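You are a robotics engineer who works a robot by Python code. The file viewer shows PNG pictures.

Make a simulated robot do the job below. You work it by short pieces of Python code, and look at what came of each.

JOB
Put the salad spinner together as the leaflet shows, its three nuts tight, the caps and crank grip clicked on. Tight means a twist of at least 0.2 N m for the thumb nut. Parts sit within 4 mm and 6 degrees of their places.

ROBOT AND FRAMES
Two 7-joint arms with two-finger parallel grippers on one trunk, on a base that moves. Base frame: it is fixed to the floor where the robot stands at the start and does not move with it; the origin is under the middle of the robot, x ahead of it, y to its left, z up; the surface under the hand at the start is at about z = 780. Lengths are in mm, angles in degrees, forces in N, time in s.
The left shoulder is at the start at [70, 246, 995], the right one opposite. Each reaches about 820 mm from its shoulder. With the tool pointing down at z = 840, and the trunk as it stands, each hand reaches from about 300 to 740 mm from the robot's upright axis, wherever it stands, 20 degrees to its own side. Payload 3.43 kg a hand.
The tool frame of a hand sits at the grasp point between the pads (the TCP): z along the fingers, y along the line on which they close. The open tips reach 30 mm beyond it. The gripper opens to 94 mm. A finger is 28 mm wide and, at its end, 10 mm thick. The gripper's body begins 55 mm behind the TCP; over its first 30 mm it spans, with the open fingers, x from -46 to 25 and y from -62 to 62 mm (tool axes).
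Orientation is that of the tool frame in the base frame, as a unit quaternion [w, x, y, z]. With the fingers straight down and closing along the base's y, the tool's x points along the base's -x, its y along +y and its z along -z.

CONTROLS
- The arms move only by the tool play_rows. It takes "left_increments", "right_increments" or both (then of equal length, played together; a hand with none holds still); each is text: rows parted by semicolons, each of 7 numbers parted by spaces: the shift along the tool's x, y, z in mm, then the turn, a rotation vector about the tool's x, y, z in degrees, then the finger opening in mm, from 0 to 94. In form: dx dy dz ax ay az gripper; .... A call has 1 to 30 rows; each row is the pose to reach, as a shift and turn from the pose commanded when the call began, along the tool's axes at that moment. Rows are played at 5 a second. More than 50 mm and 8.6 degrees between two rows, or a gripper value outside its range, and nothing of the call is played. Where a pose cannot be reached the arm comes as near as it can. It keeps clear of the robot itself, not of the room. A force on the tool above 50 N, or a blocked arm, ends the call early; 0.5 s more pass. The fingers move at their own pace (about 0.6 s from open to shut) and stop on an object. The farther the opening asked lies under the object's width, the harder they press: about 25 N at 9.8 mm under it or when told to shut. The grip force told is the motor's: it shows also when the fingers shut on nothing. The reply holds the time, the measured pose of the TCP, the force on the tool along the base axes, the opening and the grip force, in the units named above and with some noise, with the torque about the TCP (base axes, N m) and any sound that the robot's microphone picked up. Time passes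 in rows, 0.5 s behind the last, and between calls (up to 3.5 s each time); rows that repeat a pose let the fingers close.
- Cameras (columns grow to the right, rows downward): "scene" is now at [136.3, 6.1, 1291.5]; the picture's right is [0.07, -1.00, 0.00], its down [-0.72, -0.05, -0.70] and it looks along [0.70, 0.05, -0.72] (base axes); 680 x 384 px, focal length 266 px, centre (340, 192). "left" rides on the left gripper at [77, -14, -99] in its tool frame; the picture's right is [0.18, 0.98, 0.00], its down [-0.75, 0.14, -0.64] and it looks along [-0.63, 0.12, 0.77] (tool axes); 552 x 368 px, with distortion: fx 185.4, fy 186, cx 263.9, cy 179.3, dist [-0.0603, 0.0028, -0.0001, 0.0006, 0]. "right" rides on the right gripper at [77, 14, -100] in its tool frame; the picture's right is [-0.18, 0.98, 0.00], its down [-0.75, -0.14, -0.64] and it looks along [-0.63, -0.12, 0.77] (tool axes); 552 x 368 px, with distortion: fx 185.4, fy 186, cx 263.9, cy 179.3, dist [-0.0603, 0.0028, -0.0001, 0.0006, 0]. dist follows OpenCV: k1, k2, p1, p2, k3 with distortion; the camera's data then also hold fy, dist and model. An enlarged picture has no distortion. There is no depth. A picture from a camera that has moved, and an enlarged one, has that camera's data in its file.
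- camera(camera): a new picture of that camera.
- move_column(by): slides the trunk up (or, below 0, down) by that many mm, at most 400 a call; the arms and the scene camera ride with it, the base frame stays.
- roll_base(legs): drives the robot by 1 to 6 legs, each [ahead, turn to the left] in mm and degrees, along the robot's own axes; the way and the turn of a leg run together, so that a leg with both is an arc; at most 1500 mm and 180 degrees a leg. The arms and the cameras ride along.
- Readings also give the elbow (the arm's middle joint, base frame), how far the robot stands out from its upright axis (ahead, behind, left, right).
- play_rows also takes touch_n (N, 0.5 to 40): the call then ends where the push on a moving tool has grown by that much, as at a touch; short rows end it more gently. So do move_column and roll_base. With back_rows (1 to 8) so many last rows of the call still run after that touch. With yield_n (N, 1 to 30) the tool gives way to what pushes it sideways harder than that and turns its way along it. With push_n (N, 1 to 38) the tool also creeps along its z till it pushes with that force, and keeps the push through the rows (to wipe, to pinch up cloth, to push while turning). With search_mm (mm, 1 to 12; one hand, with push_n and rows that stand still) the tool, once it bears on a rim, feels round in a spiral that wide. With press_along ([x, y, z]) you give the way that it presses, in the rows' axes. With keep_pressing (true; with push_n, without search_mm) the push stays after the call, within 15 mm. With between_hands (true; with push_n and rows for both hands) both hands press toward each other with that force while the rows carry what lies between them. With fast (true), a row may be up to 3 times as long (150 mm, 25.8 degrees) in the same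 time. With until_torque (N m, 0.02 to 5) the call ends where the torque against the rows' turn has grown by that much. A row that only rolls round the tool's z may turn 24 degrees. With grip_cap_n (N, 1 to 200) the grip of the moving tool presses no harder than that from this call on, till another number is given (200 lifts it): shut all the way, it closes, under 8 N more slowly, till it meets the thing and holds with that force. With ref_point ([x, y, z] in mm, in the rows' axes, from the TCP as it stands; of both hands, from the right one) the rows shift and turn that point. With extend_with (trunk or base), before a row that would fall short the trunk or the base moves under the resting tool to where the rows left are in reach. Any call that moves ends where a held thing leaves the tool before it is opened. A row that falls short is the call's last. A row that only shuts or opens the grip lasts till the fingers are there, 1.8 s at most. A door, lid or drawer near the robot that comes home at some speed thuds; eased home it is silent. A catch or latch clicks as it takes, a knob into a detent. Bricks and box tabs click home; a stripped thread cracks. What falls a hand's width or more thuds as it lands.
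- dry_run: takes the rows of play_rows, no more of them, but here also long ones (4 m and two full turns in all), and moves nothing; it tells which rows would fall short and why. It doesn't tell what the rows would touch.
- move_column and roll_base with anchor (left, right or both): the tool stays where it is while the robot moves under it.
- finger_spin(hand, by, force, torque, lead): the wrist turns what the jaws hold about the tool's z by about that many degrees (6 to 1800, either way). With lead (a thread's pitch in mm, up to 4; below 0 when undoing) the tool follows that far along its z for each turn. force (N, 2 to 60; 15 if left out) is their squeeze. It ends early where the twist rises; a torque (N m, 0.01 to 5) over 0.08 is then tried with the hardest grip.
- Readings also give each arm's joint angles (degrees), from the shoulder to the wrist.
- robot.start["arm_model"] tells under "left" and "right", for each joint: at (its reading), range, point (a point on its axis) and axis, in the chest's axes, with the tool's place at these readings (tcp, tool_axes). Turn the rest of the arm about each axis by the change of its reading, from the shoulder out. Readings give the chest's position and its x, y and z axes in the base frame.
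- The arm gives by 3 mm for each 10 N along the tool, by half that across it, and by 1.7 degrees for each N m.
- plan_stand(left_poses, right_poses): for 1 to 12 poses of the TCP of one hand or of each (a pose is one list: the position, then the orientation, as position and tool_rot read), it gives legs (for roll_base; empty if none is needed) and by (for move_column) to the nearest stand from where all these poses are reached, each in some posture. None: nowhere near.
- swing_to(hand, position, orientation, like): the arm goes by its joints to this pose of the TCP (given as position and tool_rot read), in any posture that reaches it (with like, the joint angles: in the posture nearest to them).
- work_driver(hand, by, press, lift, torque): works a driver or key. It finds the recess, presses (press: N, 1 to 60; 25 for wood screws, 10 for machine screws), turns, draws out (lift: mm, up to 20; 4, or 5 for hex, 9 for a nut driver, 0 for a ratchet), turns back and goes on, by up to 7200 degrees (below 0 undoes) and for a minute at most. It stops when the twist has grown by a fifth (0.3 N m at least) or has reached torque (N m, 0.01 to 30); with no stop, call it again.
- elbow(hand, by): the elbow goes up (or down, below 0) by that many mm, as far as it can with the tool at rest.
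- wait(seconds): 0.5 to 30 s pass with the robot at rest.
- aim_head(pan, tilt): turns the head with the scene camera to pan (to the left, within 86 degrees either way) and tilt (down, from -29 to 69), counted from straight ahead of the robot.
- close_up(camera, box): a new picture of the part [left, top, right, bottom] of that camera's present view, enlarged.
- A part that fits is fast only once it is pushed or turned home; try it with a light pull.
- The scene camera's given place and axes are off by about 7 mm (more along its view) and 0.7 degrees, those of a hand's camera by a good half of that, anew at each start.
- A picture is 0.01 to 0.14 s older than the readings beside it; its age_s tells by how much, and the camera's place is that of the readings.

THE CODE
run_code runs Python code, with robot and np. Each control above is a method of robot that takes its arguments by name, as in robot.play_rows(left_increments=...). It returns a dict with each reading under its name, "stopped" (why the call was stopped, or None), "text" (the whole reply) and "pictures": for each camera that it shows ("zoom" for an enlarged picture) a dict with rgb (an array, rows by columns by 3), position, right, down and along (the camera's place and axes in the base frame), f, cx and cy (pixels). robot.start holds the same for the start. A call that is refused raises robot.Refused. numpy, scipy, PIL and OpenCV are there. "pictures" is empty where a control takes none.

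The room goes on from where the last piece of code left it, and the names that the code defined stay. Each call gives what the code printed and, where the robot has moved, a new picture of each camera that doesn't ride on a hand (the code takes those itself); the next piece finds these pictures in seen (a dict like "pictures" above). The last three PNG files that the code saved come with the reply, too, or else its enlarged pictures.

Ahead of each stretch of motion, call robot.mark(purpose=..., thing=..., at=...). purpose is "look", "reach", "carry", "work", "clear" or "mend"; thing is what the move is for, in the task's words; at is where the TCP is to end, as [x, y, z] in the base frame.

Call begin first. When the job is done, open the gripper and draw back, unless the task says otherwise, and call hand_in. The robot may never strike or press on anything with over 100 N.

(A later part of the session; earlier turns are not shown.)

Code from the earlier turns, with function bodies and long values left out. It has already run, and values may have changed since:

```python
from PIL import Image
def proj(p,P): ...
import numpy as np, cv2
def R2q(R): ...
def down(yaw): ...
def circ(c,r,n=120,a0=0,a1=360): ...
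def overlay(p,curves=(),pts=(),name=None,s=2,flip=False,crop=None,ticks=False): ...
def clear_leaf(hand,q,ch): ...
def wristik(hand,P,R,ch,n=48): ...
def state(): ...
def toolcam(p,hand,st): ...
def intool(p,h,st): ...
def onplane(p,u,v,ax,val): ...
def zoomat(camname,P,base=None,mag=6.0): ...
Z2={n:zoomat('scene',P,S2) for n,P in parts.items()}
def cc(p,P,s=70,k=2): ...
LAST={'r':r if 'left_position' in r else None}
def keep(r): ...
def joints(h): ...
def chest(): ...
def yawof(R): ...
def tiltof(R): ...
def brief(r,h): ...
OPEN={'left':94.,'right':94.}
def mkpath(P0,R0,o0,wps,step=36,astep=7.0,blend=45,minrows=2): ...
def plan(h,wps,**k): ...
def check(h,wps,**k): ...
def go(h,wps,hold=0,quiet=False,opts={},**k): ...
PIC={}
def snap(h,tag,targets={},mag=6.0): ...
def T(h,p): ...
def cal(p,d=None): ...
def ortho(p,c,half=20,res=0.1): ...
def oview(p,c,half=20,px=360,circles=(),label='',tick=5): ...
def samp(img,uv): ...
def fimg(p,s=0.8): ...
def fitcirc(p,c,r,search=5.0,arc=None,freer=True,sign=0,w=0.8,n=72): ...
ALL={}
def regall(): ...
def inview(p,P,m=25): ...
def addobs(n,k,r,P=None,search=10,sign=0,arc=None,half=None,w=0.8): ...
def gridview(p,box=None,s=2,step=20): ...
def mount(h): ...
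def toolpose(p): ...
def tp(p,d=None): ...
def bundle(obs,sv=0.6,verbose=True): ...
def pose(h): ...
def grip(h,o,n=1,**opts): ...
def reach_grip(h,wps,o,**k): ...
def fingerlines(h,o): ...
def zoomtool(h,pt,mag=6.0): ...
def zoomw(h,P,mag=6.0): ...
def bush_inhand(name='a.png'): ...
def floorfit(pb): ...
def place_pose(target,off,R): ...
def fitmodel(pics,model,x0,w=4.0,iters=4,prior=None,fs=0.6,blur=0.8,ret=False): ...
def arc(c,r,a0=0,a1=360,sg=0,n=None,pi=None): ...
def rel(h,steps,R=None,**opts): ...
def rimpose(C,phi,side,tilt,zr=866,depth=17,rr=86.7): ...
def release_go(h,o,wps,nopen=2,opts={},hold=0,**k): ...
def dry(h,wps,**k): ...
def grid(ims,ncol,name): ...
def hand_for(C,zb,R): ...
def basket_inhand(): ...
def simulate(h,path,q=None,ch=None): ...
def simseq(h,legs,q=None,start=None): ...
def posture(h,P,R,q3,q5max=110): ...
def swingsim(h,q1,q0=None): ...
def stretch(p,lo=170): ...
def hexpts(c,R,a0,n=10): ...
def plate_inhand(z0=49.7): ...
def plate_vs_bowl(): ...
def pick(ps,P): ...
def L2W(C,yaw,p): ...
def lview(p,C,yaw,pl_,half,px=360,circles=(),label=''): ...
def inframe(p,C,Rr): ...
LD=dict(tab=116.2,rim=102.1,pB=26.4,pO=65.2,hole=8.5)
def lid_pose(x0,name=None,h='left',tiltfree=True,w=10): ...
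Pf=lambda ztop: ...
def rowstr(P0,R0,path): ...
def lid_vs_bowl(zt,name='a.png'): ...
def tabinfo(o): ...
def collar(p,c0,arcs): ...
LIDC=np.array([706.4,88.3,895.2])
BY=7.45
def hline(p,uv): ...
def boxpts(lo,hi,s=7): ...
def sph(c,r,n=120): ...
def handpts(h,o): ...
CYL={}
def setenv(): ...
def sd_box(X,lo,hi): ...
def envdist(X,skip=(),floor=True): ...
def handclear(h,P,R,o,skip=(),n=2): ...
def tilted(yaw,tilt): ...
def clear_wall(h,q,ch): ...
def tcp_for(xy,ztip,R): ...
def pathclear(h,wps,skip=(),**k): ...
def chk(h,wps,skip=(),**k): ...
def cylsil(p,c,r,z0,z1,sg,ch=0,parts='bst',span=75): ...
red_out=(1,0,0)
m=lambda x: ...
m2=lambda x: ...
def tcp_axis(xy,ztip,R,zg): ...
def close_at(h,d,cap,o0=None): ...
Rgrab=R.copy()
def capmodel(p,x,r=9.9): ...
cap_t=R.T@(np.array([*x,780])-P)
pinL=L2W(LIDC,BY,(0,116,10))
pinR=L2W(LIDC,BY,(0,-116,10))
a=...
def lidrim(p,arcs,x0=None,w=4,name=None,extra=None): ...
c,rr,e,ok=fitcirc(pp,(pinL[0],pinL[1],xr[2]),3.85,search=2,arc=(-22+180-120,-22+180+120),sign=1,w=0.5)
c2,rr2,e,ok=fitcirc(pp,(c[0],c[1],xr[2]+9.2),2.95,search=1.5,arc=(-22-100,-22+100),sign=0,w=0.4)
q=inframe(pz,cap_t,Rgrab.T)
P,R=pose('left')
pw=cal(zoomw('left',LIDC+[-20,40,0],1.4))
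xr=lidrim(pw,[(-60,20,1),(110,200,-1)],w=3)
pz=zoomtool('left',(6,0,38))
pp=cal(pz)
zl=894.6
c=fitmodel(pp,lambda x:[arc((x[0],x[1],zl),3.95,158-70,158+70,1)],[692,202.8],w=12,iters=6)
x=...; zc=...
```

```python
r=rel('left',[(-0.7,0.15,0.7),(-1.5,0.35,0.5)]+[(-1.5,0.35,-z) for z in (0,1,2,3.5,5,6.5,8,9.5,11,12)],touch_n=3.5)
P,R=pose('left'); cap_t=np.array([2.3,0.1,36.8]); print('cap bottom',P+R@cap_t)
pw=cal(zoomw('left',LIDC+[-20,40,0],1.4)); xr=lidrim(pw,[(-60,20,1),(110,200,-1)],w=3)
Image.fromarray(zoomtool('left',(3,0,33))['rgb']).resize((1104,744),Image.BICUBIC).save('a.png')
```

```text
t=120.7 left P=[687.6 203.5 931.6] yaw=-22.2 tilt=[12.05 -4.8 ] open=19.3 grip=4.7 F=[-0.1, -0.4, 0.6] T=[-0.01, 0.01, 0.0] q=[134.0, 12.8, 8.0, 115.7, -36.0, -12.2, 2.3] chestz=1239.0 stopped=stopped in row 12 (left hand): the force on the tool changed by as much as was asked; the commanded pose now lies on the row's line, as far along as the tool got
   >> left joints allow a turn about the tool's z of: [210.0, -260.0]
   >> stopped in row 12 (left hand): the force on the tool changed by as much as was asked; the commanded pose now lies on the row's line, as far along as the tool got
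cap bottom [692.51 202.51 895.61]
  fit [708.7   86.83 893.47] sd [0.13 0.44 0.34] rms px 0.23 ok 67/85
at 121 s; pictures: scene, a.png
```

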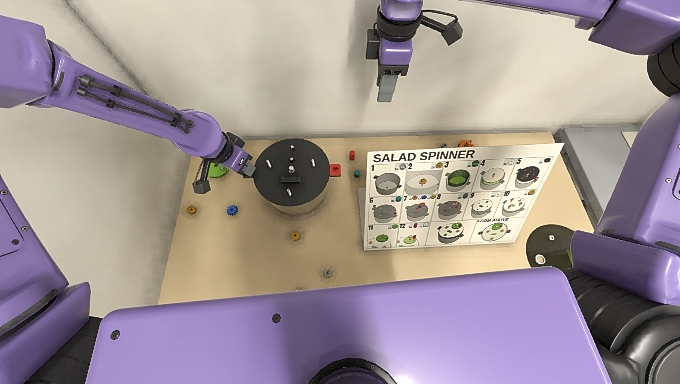

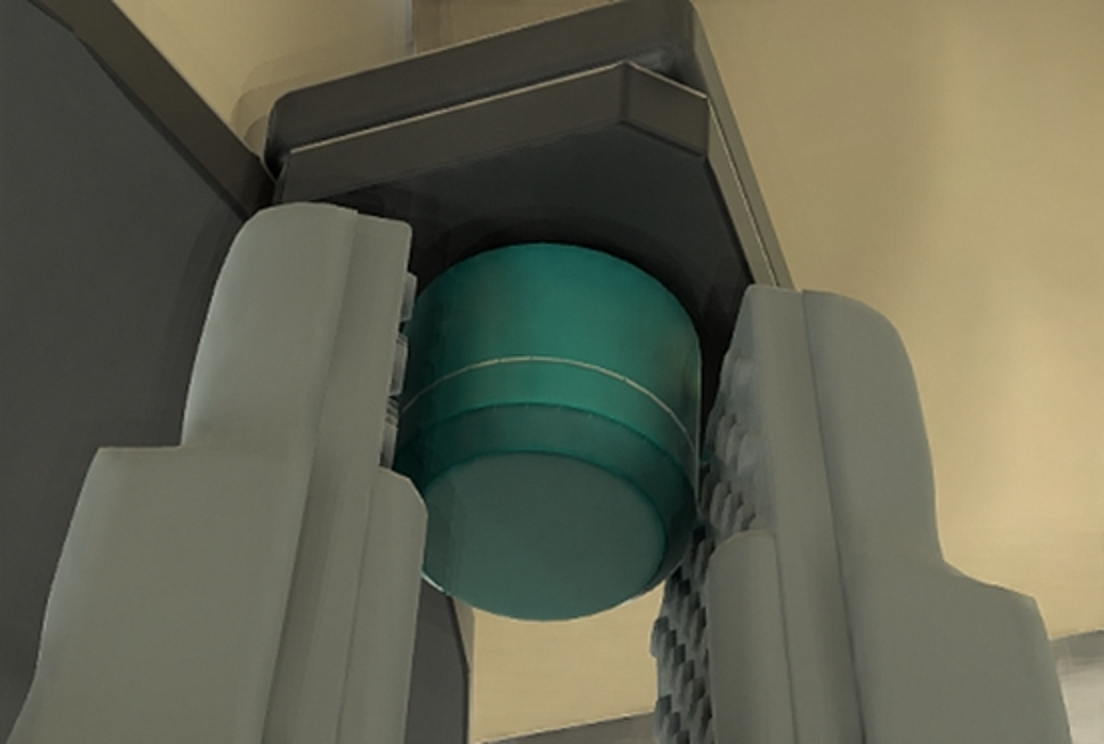

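```python
robot.mark(purpose='work',thing='cap',at=[687.6,203.5,930])
r=rel('left',[(0,0,0)]*3+[(0,0,-z) for z in np.arange(1,8.1,1)],touch_n=16,grip_cap_n=22)
P,R=pose('left'); print('cap bottom',P+R@cap_t)
Image.fromarray(zoomtool('left',(3,0,33))['rgb']).resize((1104,744),Image.BICUBIC).save('a.png')
```

```text
t=123.7 left P=[686.  204.5 930.3] yaw=-21.9 tilt=[12.26 -4.93] open=18.8 grip=19.6 F=[0.0, 0.6, 2.2] T=[-0.04, -0.01, -0.07] q=[133.8, 12.8, 8.0, 115.5, -35.9, -12.0, 2.3] chestz=1238.3 stopped=stopped in row 11 (left hand): the force on the tool changed by as much as was asked; the commanded pose now lies on the row's line, as far along as the tool got
   >> left joints allow a turn about the tool's z of: [210.0, -260.0]
   >> heard: snap
   >> stopped in row 11 (left hand): the force on the tool changed by as much as was asked; the commanded pose now lies on the row's line, as far along as the tool got
cap bottom [691.86 202.96 894.84]
at 124 s; pictures: scene, a.png
```

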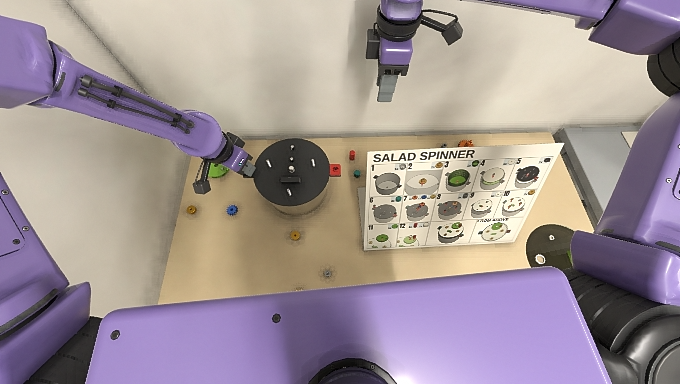

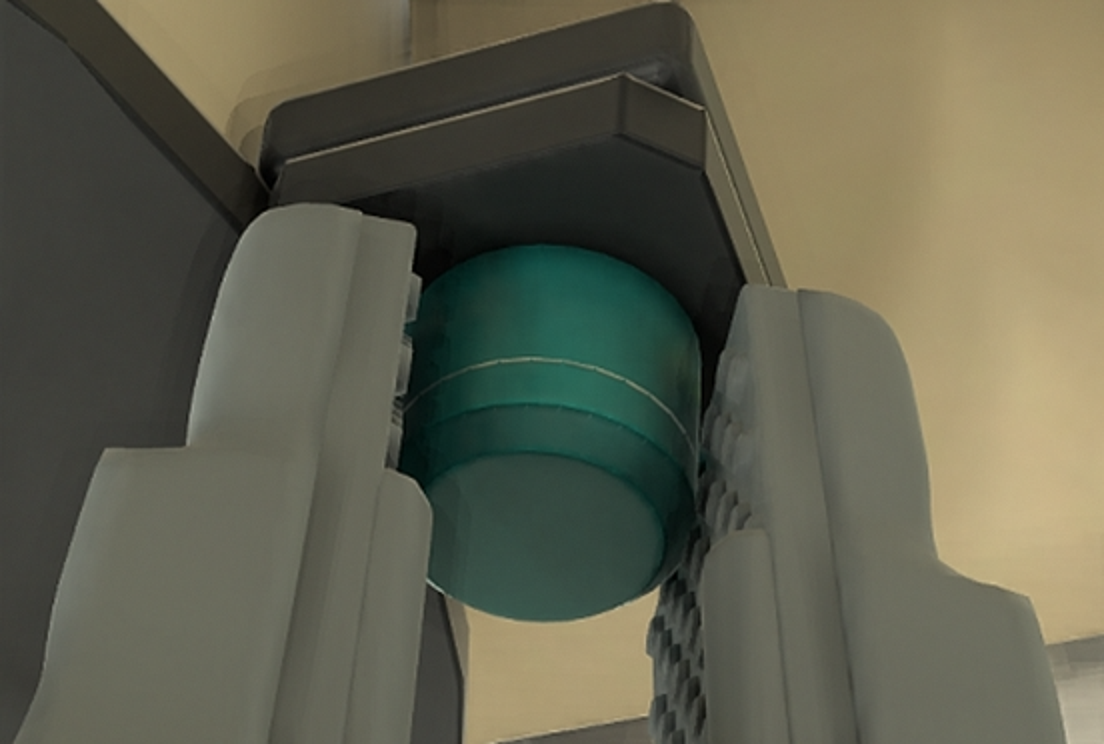

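```python
r=rel('left',[(0,0,0.8),(0,0,1.6),(0,0,1.6),(0,0,1.6),(0,0,1.6)])
```

```text
t=124.7 left P=[686.1 204.6 930.3] yaw=-22.0 tilt=[11.8  -4.97] open=18.8 grip=19.1 F=[-0.4, 0.9, -3.1] T=[-0.13, 0.04, 0.05] q=[133.8, 13.3, 8.2, 115.5, -35.8, -12.5, 2.1] chestz=1238.7 stopped=None
   >> left_mean force: [-0.19, -0.14, -2.13]
   >> right_mean force: [0.08, -0.13, 0.32]
   >> left joints allow a turn about the tool's z of: [210.0, -260.0]
at 125 s; pictures: scene
```

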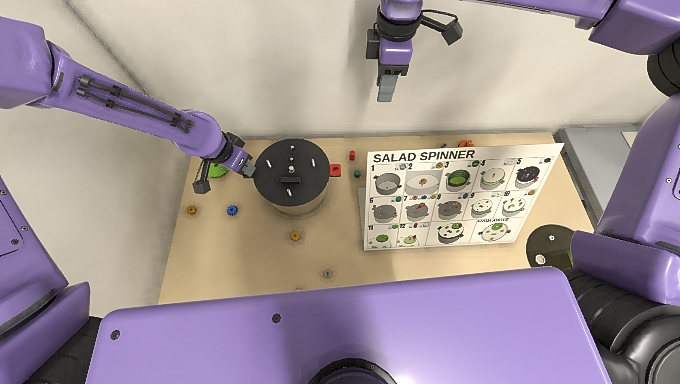

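```python
def ringsig(p,c,r,n=720,col=(0,0,1)):
    P=circ(c,r,n); v=samp(fimg(p,0.7),proj(p,P)); return v@np.array(col,float)
def phase(p,c,radii,N,col,a0=0,a1=360):
    a=np.radians(np.arange(720)*0.5); m=((np.degrees(a)-a0)%360)<=(a1-a0); z=0
    for r_ in radii:
        s=ringsig(p,c,r_,720,col)[m]; z+=((s-s.mean())*np.exp(1j*N*a[m])).mean()
    return np.degrees(np.angle(z))/N, abs(z)/len(radii)
regall()
pbl=cal(ALL['L3.blue']); cb,rr,e,ok=fitcirc(pbl,(614.8,265.3,789),4.3,search=4,sign=1); print('blue',cb,rr,phase(pbl,cb,(13.5,14.5),14,(-1,0,1)))
py=cal(Z2['yellow']); py2=cal(ALL['R1.yellow']); cy,rr,e,ok=fitcirc(py2,(408.3,31.8,789),6.6,search=4,sign=1); print('yellow',cy,phase(py2,cy,(11.5,12.5),12,(1,1,-2)),phase(py2,cy,(6.5,),6,(-1,-1,2)))
po=cal(ALL['R11.orange']); ph_=cal(PIC['S10']['bowl'])
ims=[oview(pbl,cb,20,400),oview(py2,cy,20,400),oview(po,(906,-427,789),35,400),oview(ph_,(LIDC[0],LIDC[1],907),12,400),oview(cal(ALL['S4.orange']),(906,-427,789),35,400),oview(cal(zoomw('left',(*LIDC[:2],903))),(LIDC[0],LIDC[1],906),12,400)]
grid(ims,3,'a.png')
Image.fromarray(ALL['L0.z1']['rgb'][::-1,::-1][80:180,400:540]).resize((1120,800),Image.BICUBIC).save('b.png')
```

```text
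blue [614.17 263.96 789.  ] 4.197117350632282 (np.float64(-10.793910129715002), np.float64(24.699297894478413))
yellow [408.21  32.16 789.  ] (np.float64(12.294140092429565), np.float64(65.79973736553981)) (np.float64(11.778362712620142), np.float64(18.659094221881023))
at 125 s; pictures: a.png, b.png
```

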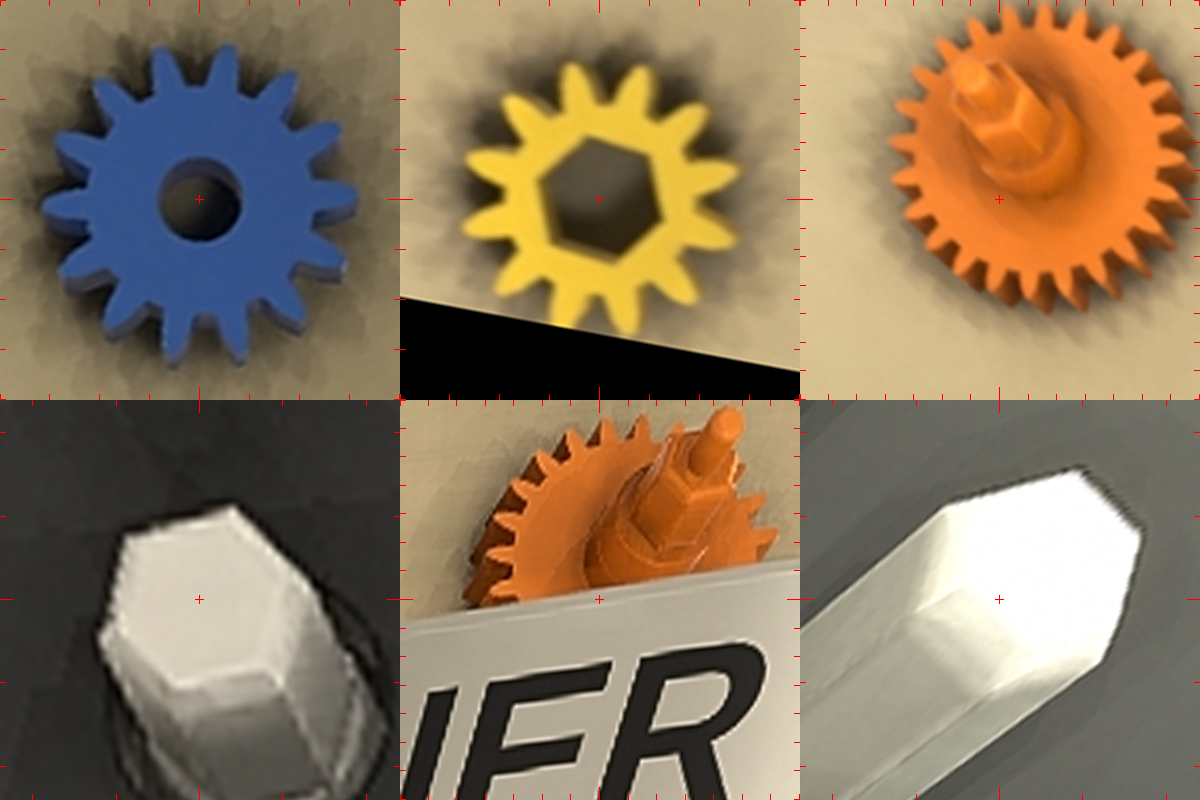

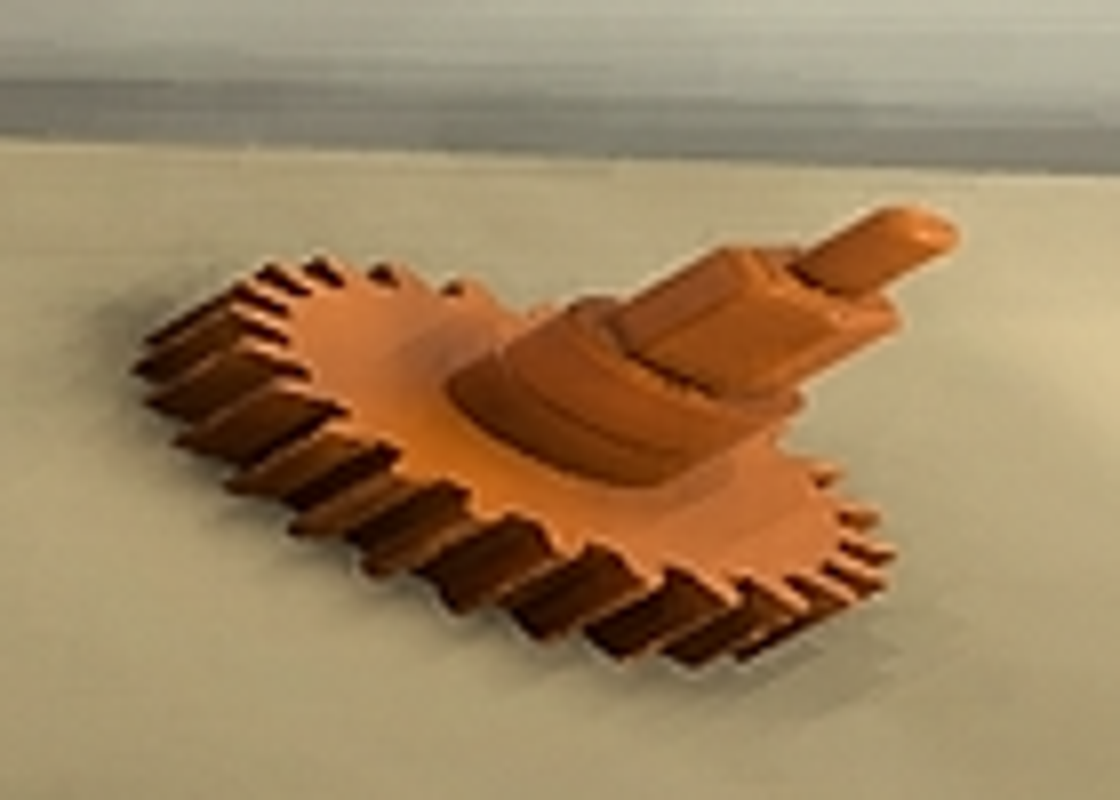

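```python
CYL['capL']=(*pinL[:2],10,895,911); del CYL['teal2']; del CYL['pinL']
P,R=pose('left'); OPEN['left']=28
wps=[(P+[-3,1,40],None,30),((640,250,955),tilted(0,5),40),((614.5,264.5,900),down(14.9),42),((614.5,264.5,862),)]
if chk('left',wps,skip=('capL','tab','bowl'),step=30,blend=30):
    robot.mark(purpose='clear',thing='cap',at=[614.5,264.5,862])
    r=release_go('left',28,wps,step=30,blend=30)
s=snap('scene','S11',dict(bowl=(707,88,900))); Image.fromarray(s['bowl']['rgb']).save('a.png')
for yaw,tilt in ((0,-12),(0,-8),(-8,-8),(8,-10),(-5,-5)):
    Rt=tilted(yaw,tilt); Pt=tcp_axis(CYL['teal'][:2],783.5+14*np.sin(np.radians(abs(tilt))),Rt,790)
    print(yaw,tilt,handclear('right',Pt,Rt,30,skip=('teal',)),[(int(q[2]),clear_leaf('right',q,chest())[0]) for q in wristik('right',Pt,Rt,chest(),n=24) if q[5]<0 and abs(q[2])<75])
print(joints('right'))
```

```text
(10, {'leaf': (240, 'body'), 'own': 195, 'wall': 99, 'err': 0.0, 'q': array([124.,  10.,  -1., 114., -21., -13.,  21.])}, 'every row is in reach') ('body', (77.3, 'studL', 0), 'fingers', (27.1, 'studL', 0))
t=127.9 left P=[614.2 265.3 862.3] yaw=14.8 tilt=[ 0.01 -0.11] open=41.9 grip=0.1 F=[0.1, 0.2, -0.8] T=[0.01, 0.02, 0.03] q=[124.4, 9.8, -1.7, 113.9, -19.6, -12.5, 19.8] chestz=1238.7 stopped=None
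   >> left joints allow a turn about the tool's z of: [240.0, -220.0]
   leaflet clearance (299, 'body')
0 -12 ([(25.9, 'tab'), (34.5, 'pinR')], [(25.7, 'red'), (41.9, 'tab')]) [(0, 31), (10, 34), (20, 35), (30, 35), (40, 30), (50, 25), (60, 15), (70, 2)]
0 -8 ([(19.9, 'tab'), (33.3, 'pinR')], [(28.2, 'red'), (37.3, 'tab')]) [(0, 23), (10, 27), (20, 28), (30, 27), (40, 24), (50, 18), (60, 10), (70, -2)]
-8 -8 ([(24.1, 'tab'), (25.4, 'pinR')], [(25.1, 'red'), (40.7, 'tab')]) [(0, 23), (10, 27), (20, 28), (30, 27), (40, 23), (50, 18), (60, 9), (70, -3)]
8 -10 ([(16.0, 'tab'), (32.8, 'bowl')], [(29.2, 'red'), (36.2, 'tab')]) [(0, 27), (10, 30), (20, 32), (30, 31), (40, 28), (50, 22), (60, 13), (70, 1)]
-5 -5 ([(19.5, 'tab'), (27.6, 'pinR')], [(28.0, 'red'), (36.0, 'tab')]) [(10, 19), (20, 21), (30, 21), (40, 18), (50, 13), (60, 4), (70, -7)]
[119.3  33.   65.7  94.1 -36.  -98.3   1. ]
at 128 s; pictures: scene, a.png
```

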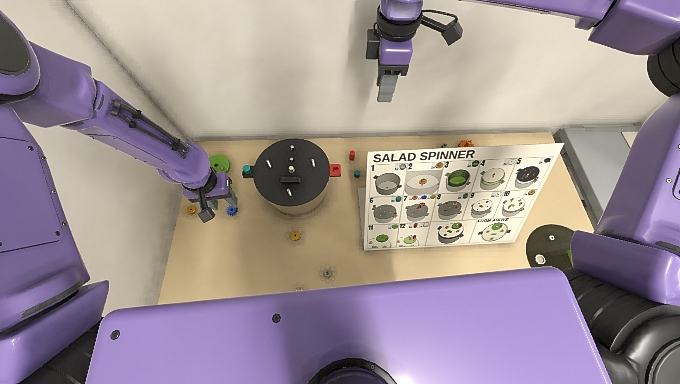

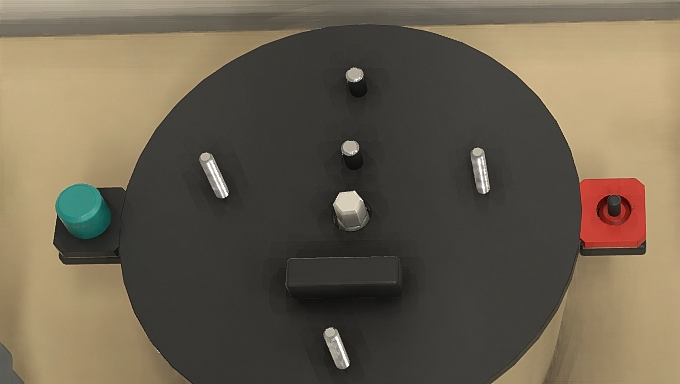

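```python
Rc=tilted(-2,-11); Pc=tcp_axis(CYL['teal'][:2],786.3,Rc,790); print(Pc)
Ps=np.array([812,-80,1095.]); Rs=tilted(-2,-6); qs=posture('right',Ps,Rs,15); print(qs); swingsim('right',qs)
def simfull(h,q,start,wps,o=30,skip=(),**k):
    path=mkpath(start[0],start[1],o,wps,**k); s=simulate(h,path,q=q); wb=(999,);wf=(999,)
    for i,(P,R,o) in enumerate(mkpath(start[0],start[1],o,wps,**{**k,'step':10,'astep':3})):
        b_,f_=handclear(h,P,R,max(o,5),skip,n=1); wb=min(wb,(*b_[0],round(P[2]))); wf=min(wf,(*f_[0],round(P[2])))
    print(len(path),s,'body',wb,'fingers',wf); return s['q']
wps=[(Pc+[32,5,150],Rc),(Pc+[20,0,85],),(Pc+[3,0,40],),(Pc,)]
simfull('right',qs,(Ps,Rs),wps,skip=('teal',),step=30,blend=30)
```

```text
[778.5  -87.67 815.75]
[140.15  -9.55  15.    81.81  21.28 -73.71  51.42]
   [ 801. -122. 1128.] (140, 'body') 244 63 [-0. -0.]
   [ 778. -103. 1107.] (121, 'body') 236 73 [-7. -2.]
   [ 764.  -92. 1091.] (107, 'body') 230 70 [-12.  -3.]
   [ 760.  -86. 1080.] (102, 'body') 224 64 [-14.  -3.]
   [ 767.  -83. 1076.] (107, 'body') 218 56 [-14.  -3.]
   [ 785.  -81. 1080.] (122, 'body') 213 48 [-11.  -2.]
   [ 812.  -80. 1095.] (142, 'cam') 207 40 [-6.  0.]
12 {'leaf': (20, 'cam'), 'own': 209, 'wall': 27, 'err': 0.0, 'q': array([102., -14.,   8.,  70.,  13., -48.,  41.])} body (25.6, 'leaflet', 914) fingers (25.6, 'red', 816)
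at 128 s; pictures: none, as the robot has not moved
```

```python
robot.mark(purpose='reach',thing='cap',at=Pc.tolist())
r=keep(robot.swing_to(hand='right',position=Ps.tolist(),orientation=R2q(Rs),like=qs.tolist())); brief(r,'right'); OPEN['right']=32
wps=[(Pc+[33,5,150],Rc,31),(Pc+[21,0,85],),(Pc+[3,0,40],)]
if chk('right',wps,skip=('teal',),step=28,blend=30):
    r=go('right',wps,step=28,blend=30,hold=1)
    b=snap('right','R15',dict(cap=(773.5,-87.5,790),wide=((750,-60,850),1.5)))
    grid([b['base']['rgb'],b['cap']['rgb']],2,'a.png'); Image.fromarray(zoomw('scene',(740,-90,960),3)['rgb']).save('b.png')
```

```text
t=129.7 right P=[ 811.8  -79.5 1095.7] yaw=-2.4 tilt=[-5.96 -0.1 ] open=32.5 grip=0.0 F=[-0.6, -0.3, -0.2] T=[-0.02, 0.03, -0.01] q=[140.2, -9.6, 15.0, 81.7, 21.2, -74.0, 52.0] chestz=1238.3 stopped=None
(11, {'leaf': (20, 'cam'), 'own': 209, 'wall': 27, 'err': 0.0, 'q': array([109., -13.,   9.,  75.,  14., -50.,  42.])}, 'every row is in reach') ('body', (26.7, 'leaflet', 7), 'fingers', (29.7, 'red', 10))
t=132.4 right P=[780.2 -86.9 854.7] yaw=-1.8 tilt=[-10.94   0.75] open=31.3 grip=0.1 F=[0.2, -0.2, -0.3] T=[0.03, -0.02, -0.02] q=[109.4, -12.9, 9.7, 75.9, 14.1, -49.6, 41.2] chestz=1238.4 stopped=None
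   >> right joints allow a turn about the tool's z of: [70.0, -260.0]
   leaflet clearance (36, 'cam')
at 132 s; pictures: scene, a.png, b.png
```

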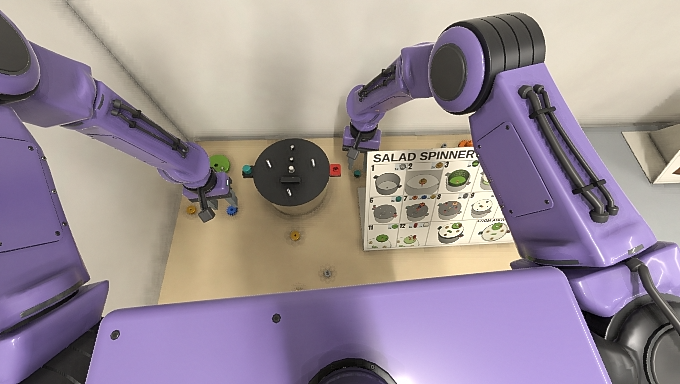

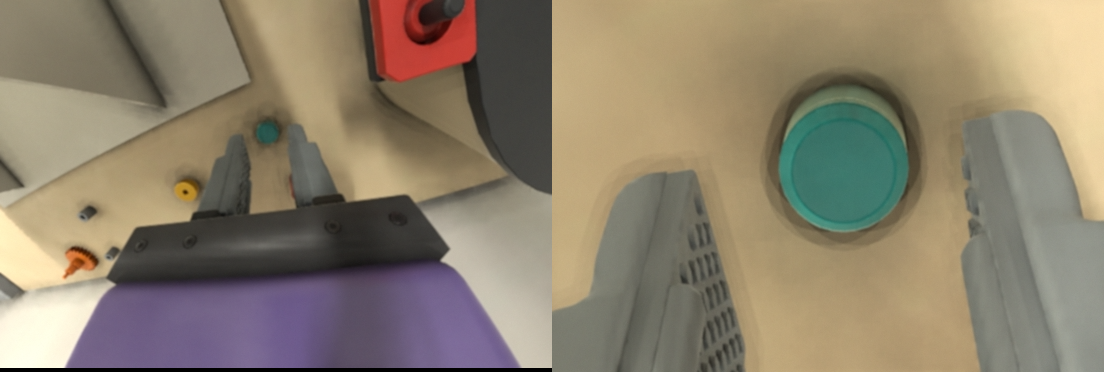

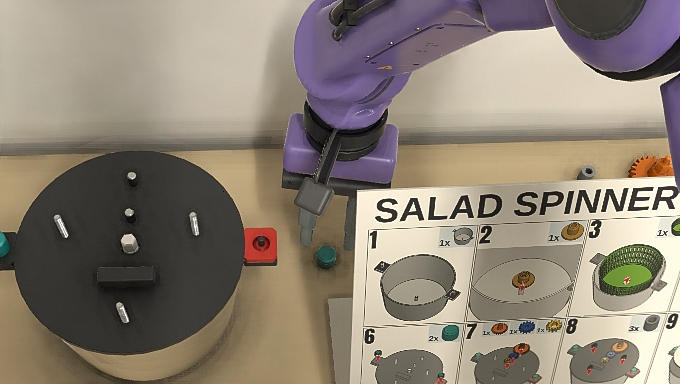

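```python
def captop(p,c0,z,arcs=((0,360),),r=9.97,w=12,free=True):
    m=lambda x:[arc((x[0],x[1],z),x[2] if free else r,a0,a1,red_out) for a0,a1 in arcs]
    return fitmodel(p,m,[c0[0],c0[1],r],w=w,iters=6,prior=[99,99,1])
x=captop(cal(b['cap']),(773.5,-87.5),793.5); cap=x[:2].copy()
Pc=tcp_axis(cap,786.3,Rc,790)
r=go('right',[(Pc+[0,0,14],Rc,29),(Pc,Rc,27)],step=14,blend=8,hold=1)
P,R=pose('right'); p=cal(zoomtool('right',(0,0,28)))
x=captop(p,cap,793.5,arcs=((-90,90),(140,220))); print(P,'cap in tool',R.T@(np.array([*x[:2],790])-P))
overlay(p,[circ((*x[:2],793.5),x[2]),circ((*x[:2],779.8),x[2])],name='a.png')
```

```text
fit [773.36 -88.16   9.87] sd [0.03 0.03 0.02] rms px 0.24 ok 88/90
t=133.7 right P=[779.6 -87.2 813.7] yaw=-1.9 tilt=[-11.06   0.18] open=27.1 grip=0.0 F=[0.5, 0.1, -0.1] T=[-0.06, 0.02, -0.01] q=[102.2, -13.8, 7.8, 70.1, 13.3, -48.3, 41.1] chestz=1238.4 stopped=None
   >> right joints allow a turn about the tool's z of: [70.0, -250.0]
   leaflet clearance (32, 'fore')
  fit [773.88 -86.37   9.86] sd [0.02 0.04 0.02] rms px 0.28 ok 63/65
[779.89 -86.95 814.44] cap in tool [ 1.19  0.47 25.14]
at 134 s; pictures: scene, a.png
```

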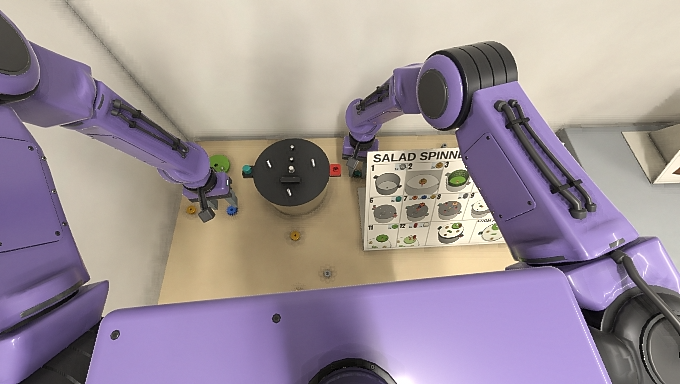

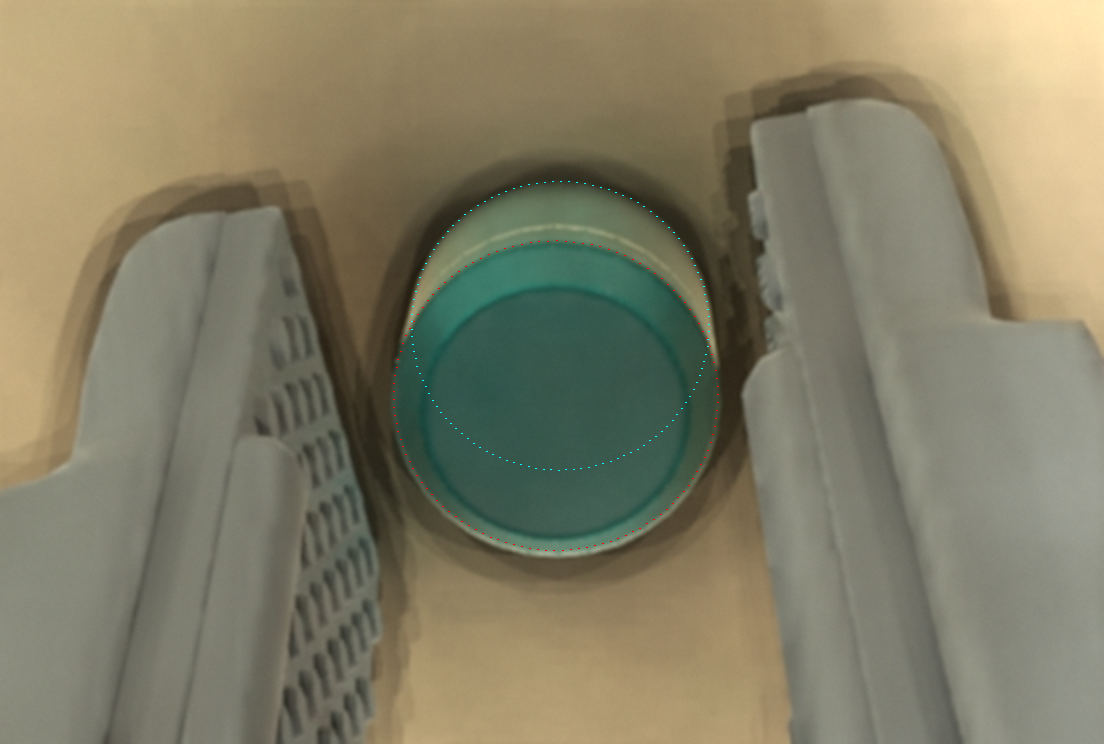

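```python
r=close_at('right',R@np.array([0,0.4,0])+[0,0,1.2],6)
P,R=pose('right'); Rgrab=R.copy(); p=cal(zoomtool('right',(0,0,28)))
x=captop(p,x[:2],793.5,arcs=((-60,60),(130,230))); cap_t=R.T@(np.array([*x[:2],779.8])-P); print(cap_t)
Ph=pinR+[0,0,22]-Rgrab@cap_t
wps=[(P+[6,0,50],),(P+[18,6,120],),((Ph[0]+30,Ph[1]-12,Ph[2]+15),),(Ph+[4,0,8],),(Ph,)]
if r['right_opening']>18 and chk('right',wps,skip=('teal',),step=26,blend=25):
    robot.mark(purpose='carry',thing='cap',at=(Ph-[0,0,32]).tolist())
    r=go('right',wps,step=26,blend=25,hold=1)
    b=snap('right','R16',dict(pin=pinR+[0,0,10],wide=(pinR+[0,60,0],1.5)))
    P,R=pose('right'); print(P+R@cap_t)
    grid([b['pin']['rgb'],b['wide']['rgb'],oview(cal(b['pin']),pinR,20,372),oview(cal(b['pin']),pinR-[0,0,10],20,372)],2,'a.png')
```

```text
t=134.9 right P=[780.  -87.2 815.3] yaw=-1.9 tilt=[-10.95   0.18] open=19.3 grip=7.5 F=[0.0, 0.7, -0.3] T=[0.02, 0.01, -0.02] q=[102.4, -13.9, 7.9, 70.2, 13.3, -48.5, 41.3] chestz=1238.4 stopped=None
   >> left_mean force: [-0.01, 0.06, 0.22]
   >> right_mean force: [0.06, -0.67, 0.59]
   >> right joints allow a turn about the tool's z of: [70.0, -250.0]
  fit [773.31 -85.83   9.87] sd [0.02 0.04 0.02] rms px 0.15 ok 51/55
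[-1.15  0.01 37.04]
(11, {'leaf': (16, 'cam'), 'own': 198, 'wall': 42, 'err': 0.0, 'q': array([130., -19.,  19.,  88.,  20., -56.,  51.])}, 'every row is in reach') ('body', (23.8, 'leaflet', 4), 'fingers', (25.6, 'red', 0))
t=137.6 right P=[728.  -30.  961.9] yaw=-1.9 tilt=[-10.95   0.18] open=19.3 grip=7.7 F=[-0.5, 0.1, -0.4] T=[0.0, -0.01, -0.02] q=[127.3, -12.3, 24.3, 88.7, 7.4, -55.6, 58.9] chestz=1238.8 stopped=None
   >> right joints allow a turn about the tool's z of: [30.0, -290.0]
   leaflet clearance (20, 'body')
[720.92 -27.89 925.54]
at 138 s; pictures: scene, a.png
```

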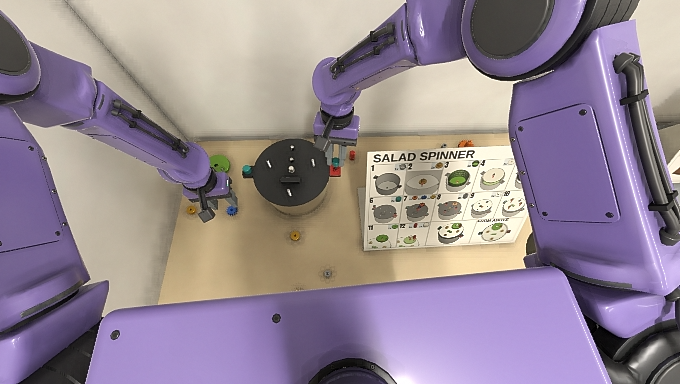

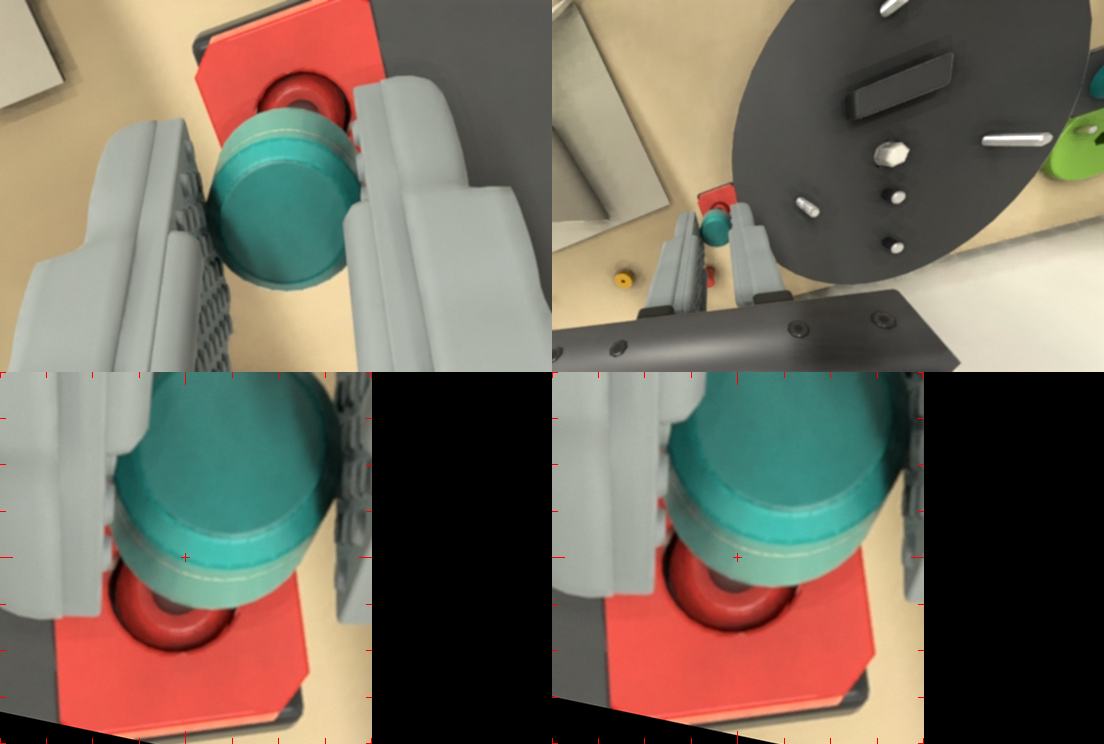

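```python
pw=cal(b['wide']); xr=lidrim(pw,[(-150,-102,1),(-45,70,1),(105,150,1)],w=3,name='a.png')
pp=cal(b['pin']); c=fitmodel(pp,lambda x:[arc((x[0],x[1],xr[2]),7.75,125,255,1)],pinR[:2],w=10,iters=6)
x=captop(tp(zoomtool('right',(0,0,28))) if False else cal(zoomtool('right',(0,0,28))),(P+R@cap_t)[:2],(P+R@cap_t)[2]+13.7,arcs=((-60,60),(130,230)))
print('hole',c,'dist',np.hypot(*(c-xr[:2])),'cap',x,'shift',c-x[:2],'drop',(P+R@cap_t)[2]-xr[2])
ps=cal(zoomw('scene',pinR+[0,0,15])); cs,rr,e,ok=fitcirc(ps,(pinR[0],pinR[1],895.2),7.75,search=2,arc=(70,290)); print(cs,rr)
zb=895.2+(P+R@cap_t)[2]-xr[2]; xs=fitmodel(ps,lambda x:[arc((x[0],x[1],zb),9.95,125,250,red_out)],x[:2],w=5); print('scene shift',cs[:2]-xs)
Image.fromarray(np.array(overlay(ps,[circ(cs,rr),circ((*xs,zb),9.95)],s=4))[400:1100,1000:1750]).save('b.png')
```

```text
fit [705.61  89.15 893.7 ] sd [0.16 0.15 0.16] rms px 0.19 ok 85/103
  fit [721.45 -26.23] sd [0.04 0.07] rms px 0.39 ok 30/32
  fit [721.02 -27.91   9.96] sd [0.02 0.05 0.02] rms px 0.23 ok 52/55
hole [721.45 -26.23] dist 116.45527294604227 cap [721.02 -27.91   9.96] shift [0.43 1.68] drop 31.840917857404293
[721.41 -26.42 895.2 ] 7.7780053075262865
  fit [721.19 -28.06] sd [0.14 0.19] rms px 0.35 ok 28/31
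scene shift [0.22 1.64]
at 138 s; pictures: a.png, b.png
```

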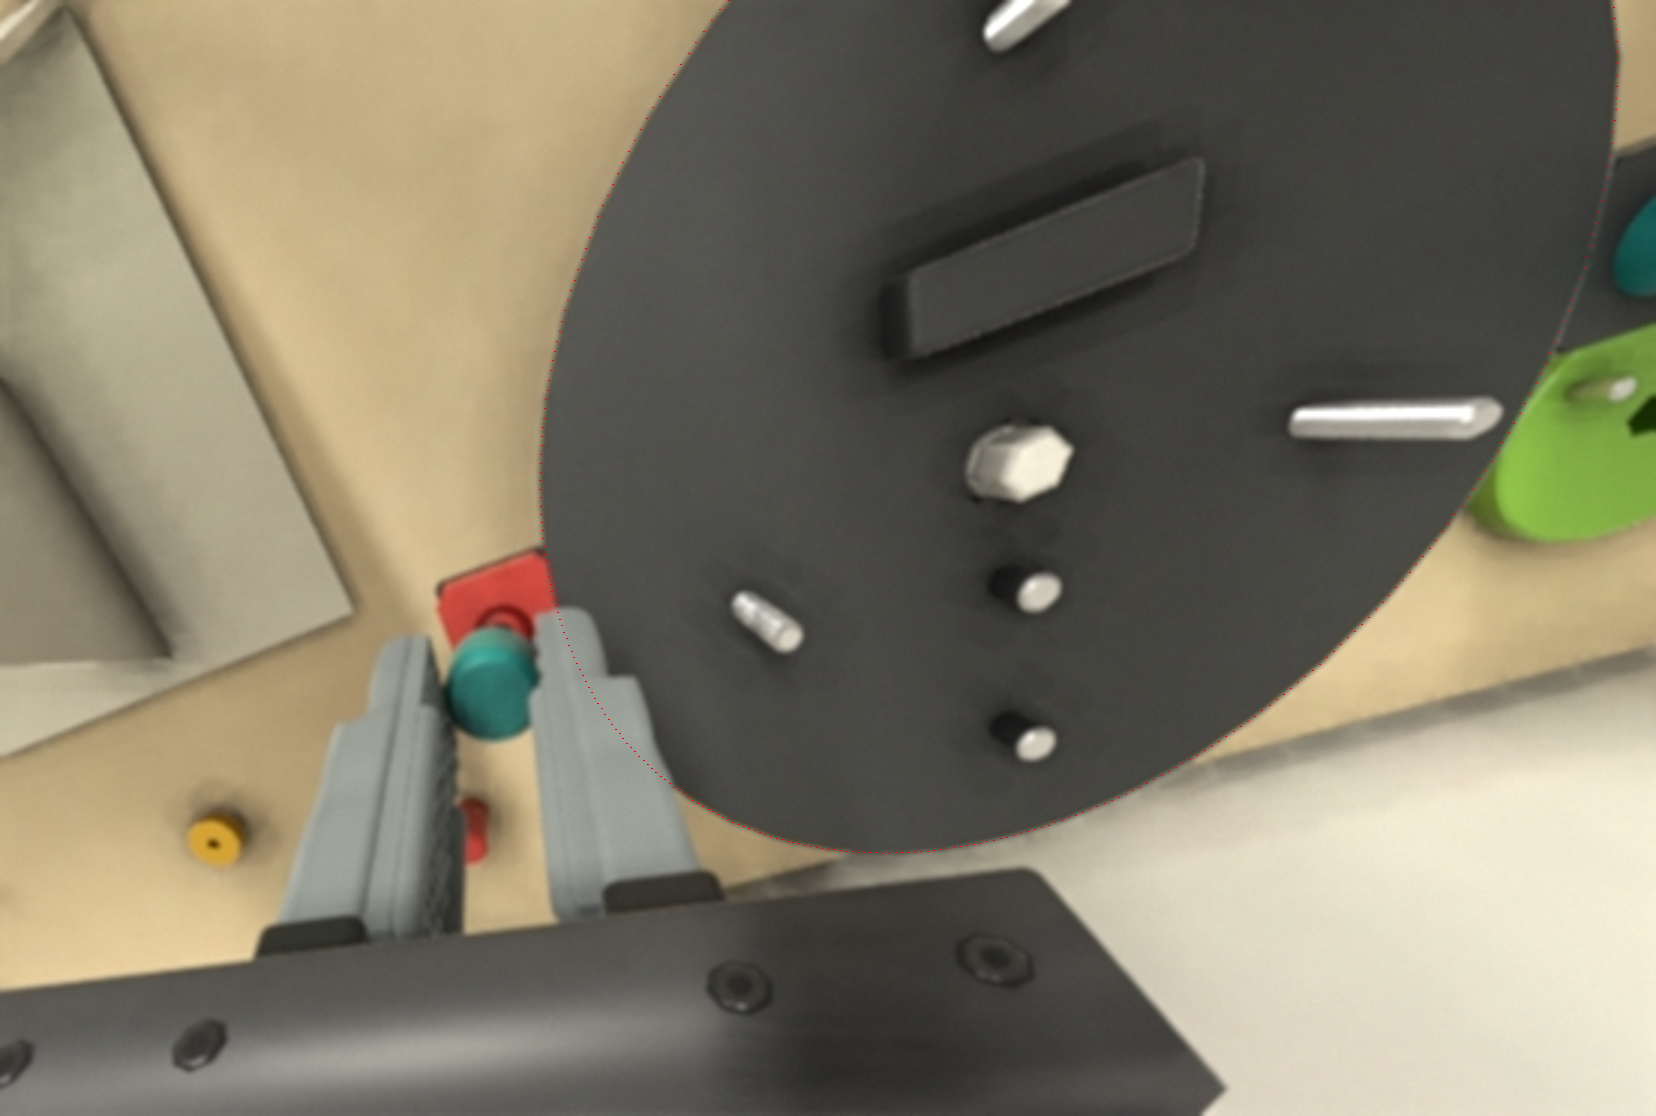

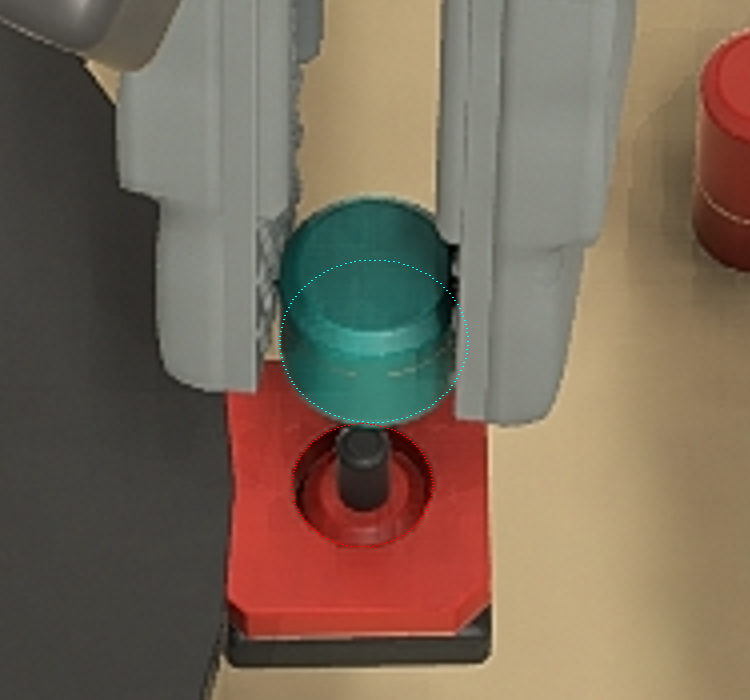

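```python
z0=LAST['r']['right_position'][2]
r=rel('right',[(0.35,1.55,-z) for z in (4,9,14,18,20.5,22.5,24,26,28,29.5,31,32.5,33.5)],touch_n=3)
print('went down',z0-r['right_position'][2]); P,R=pose('right'); print(P+R@cap_t)
ps=cal(zoomw('scene',pinR+[0,0,5])); Image.fromarray(np.array(overlay(ps,[circ(cs,rr)],s=4))[400:1100,1000:1750]).save('b.png')
Image.fromarray(zoomtool('right',(0,0,33))['rgb']).save('a.png')
```

```text
t=139.7 right P=[727.1 -26.8 940.3] yaw=-1.9 tilt=[-11.06   0.18] open=19.3 grip=7.2 F=[-0.3, -0.1, 1.1] T=[0.0, 0.02, 0.03] q=[123.9, -13.5, 23.2, 86.9, 6.7, -53.6, 58.1] chestz=1238.8 stopped=stopped in row 8 (right hand): the force on the tool changed by as much as was asked; the commanded pose now lies on the row's line, as far along as the tool got
   >> right joints allow a turn about the tool's z of: [30.0, -280.0]
   >> stopped in row 8 (right hand): the force on the tool changed by as much as was asked; the commanded pose now lies on the row's line, as far along as the tool got
went down 21.600000000000023
[720.71 -26.35 903.3 ]
at 140 s; pictures: scene, b.png, a.png
```

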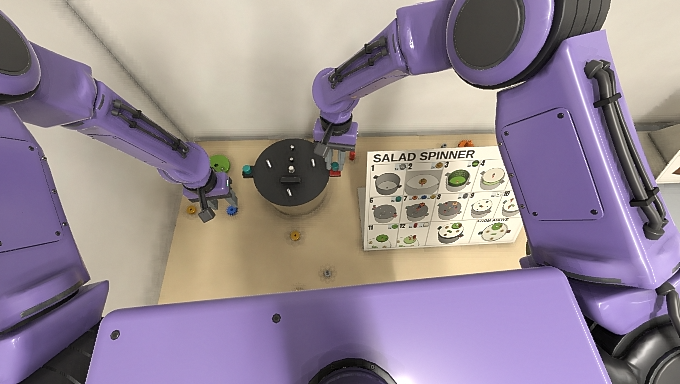

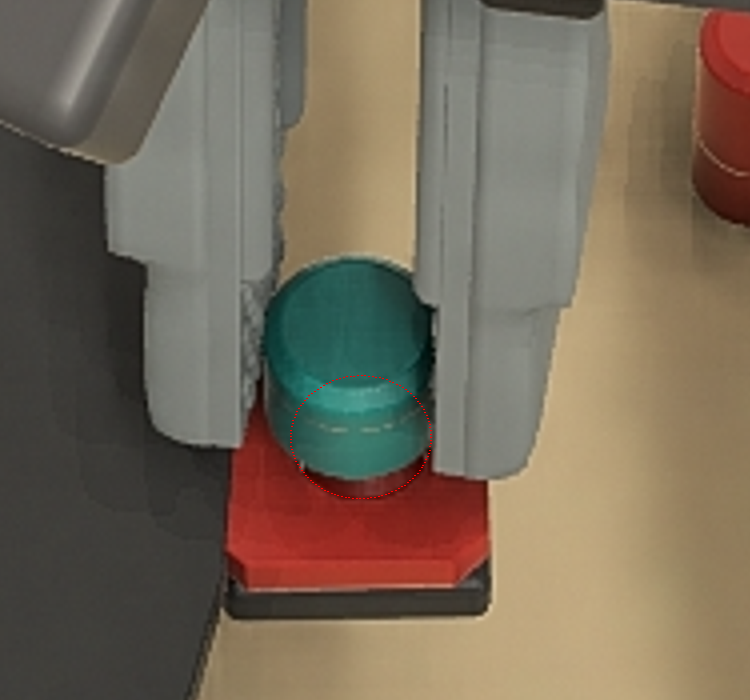

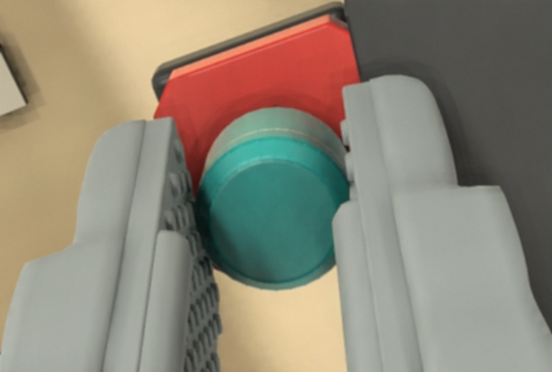

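```python
ps=cal(zoomw('scene',pinR+[0,0,5]))
cs=fitmodel(ps,lambda x:[arc((x[0],x[1],895.2),7.78,135,230,1)],[721.4,-26.4],w=3)
for zb in (905.2,904.4):
    xs=fitmodel(ps,lambda x:[arc((x[0],x[1],zb),9.95,115,250,red_out),arc((x[0],x[1],zb+13.7),9.95,-45,50,red_out)],[721.3,-26],w=5); print(zb,'scene shift',np.array([721.41,-26.42])-xs,cs-xs)
Image.fromarray(np.array(overlay(ps,[circ((*cs,895.2),7.78),circ((*xs,zb),9.95),circ((*xs,zb+13.7),9.95)],s=5))[700:1300,1400:2050]).save('b.png')
pw=cal(zoomw('right',pinR+[0,60,0],1.5)); xr2=lidrim(pw,[(-150,-102,1),(-45,70,1),(105,150,1)],w=3)
x=captop(cal(zoomtool('right',(0,0,28))),(P+R@cap_t)[:2],(P+R@cap_t)[2]+13.7,arcs=((-60,60),(130,230)))
print('hand shift',(c-xr[:2])+xr2[:2]-x[:2],'height',(P+R@cap_t)[2]-xr2[2])
```

```text
fit [721.08 -26.84] sd [0.13 0.25] rms px 0.19 ok 23/23
  fit [720.39 -26.25] sd [0.14 0.18] rms px 0.67 ok 40/56
905.2 scene shift [ 1.02 -0.17] [ 0.69 -0.6 ]
  fit [720.88 -26.16] sd [0.14 0.18] rms px 0.65 ok 41/56
904.4 scene shift [ 0.53 -0.26] [ 0.2  -0.68]
  fit [705.32  88.49 893.74] sd [0.28 0.19 0.17] rms px 0.18 ok 71/103
  fit [720.83 -26.36   9.95] sd [0.02 0.05 0.02] rms px 0.18 ok 51/55
hand shift [ 0.33 -0.52] height 9.567388576755434
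at 140 s; pictures: b.png
```

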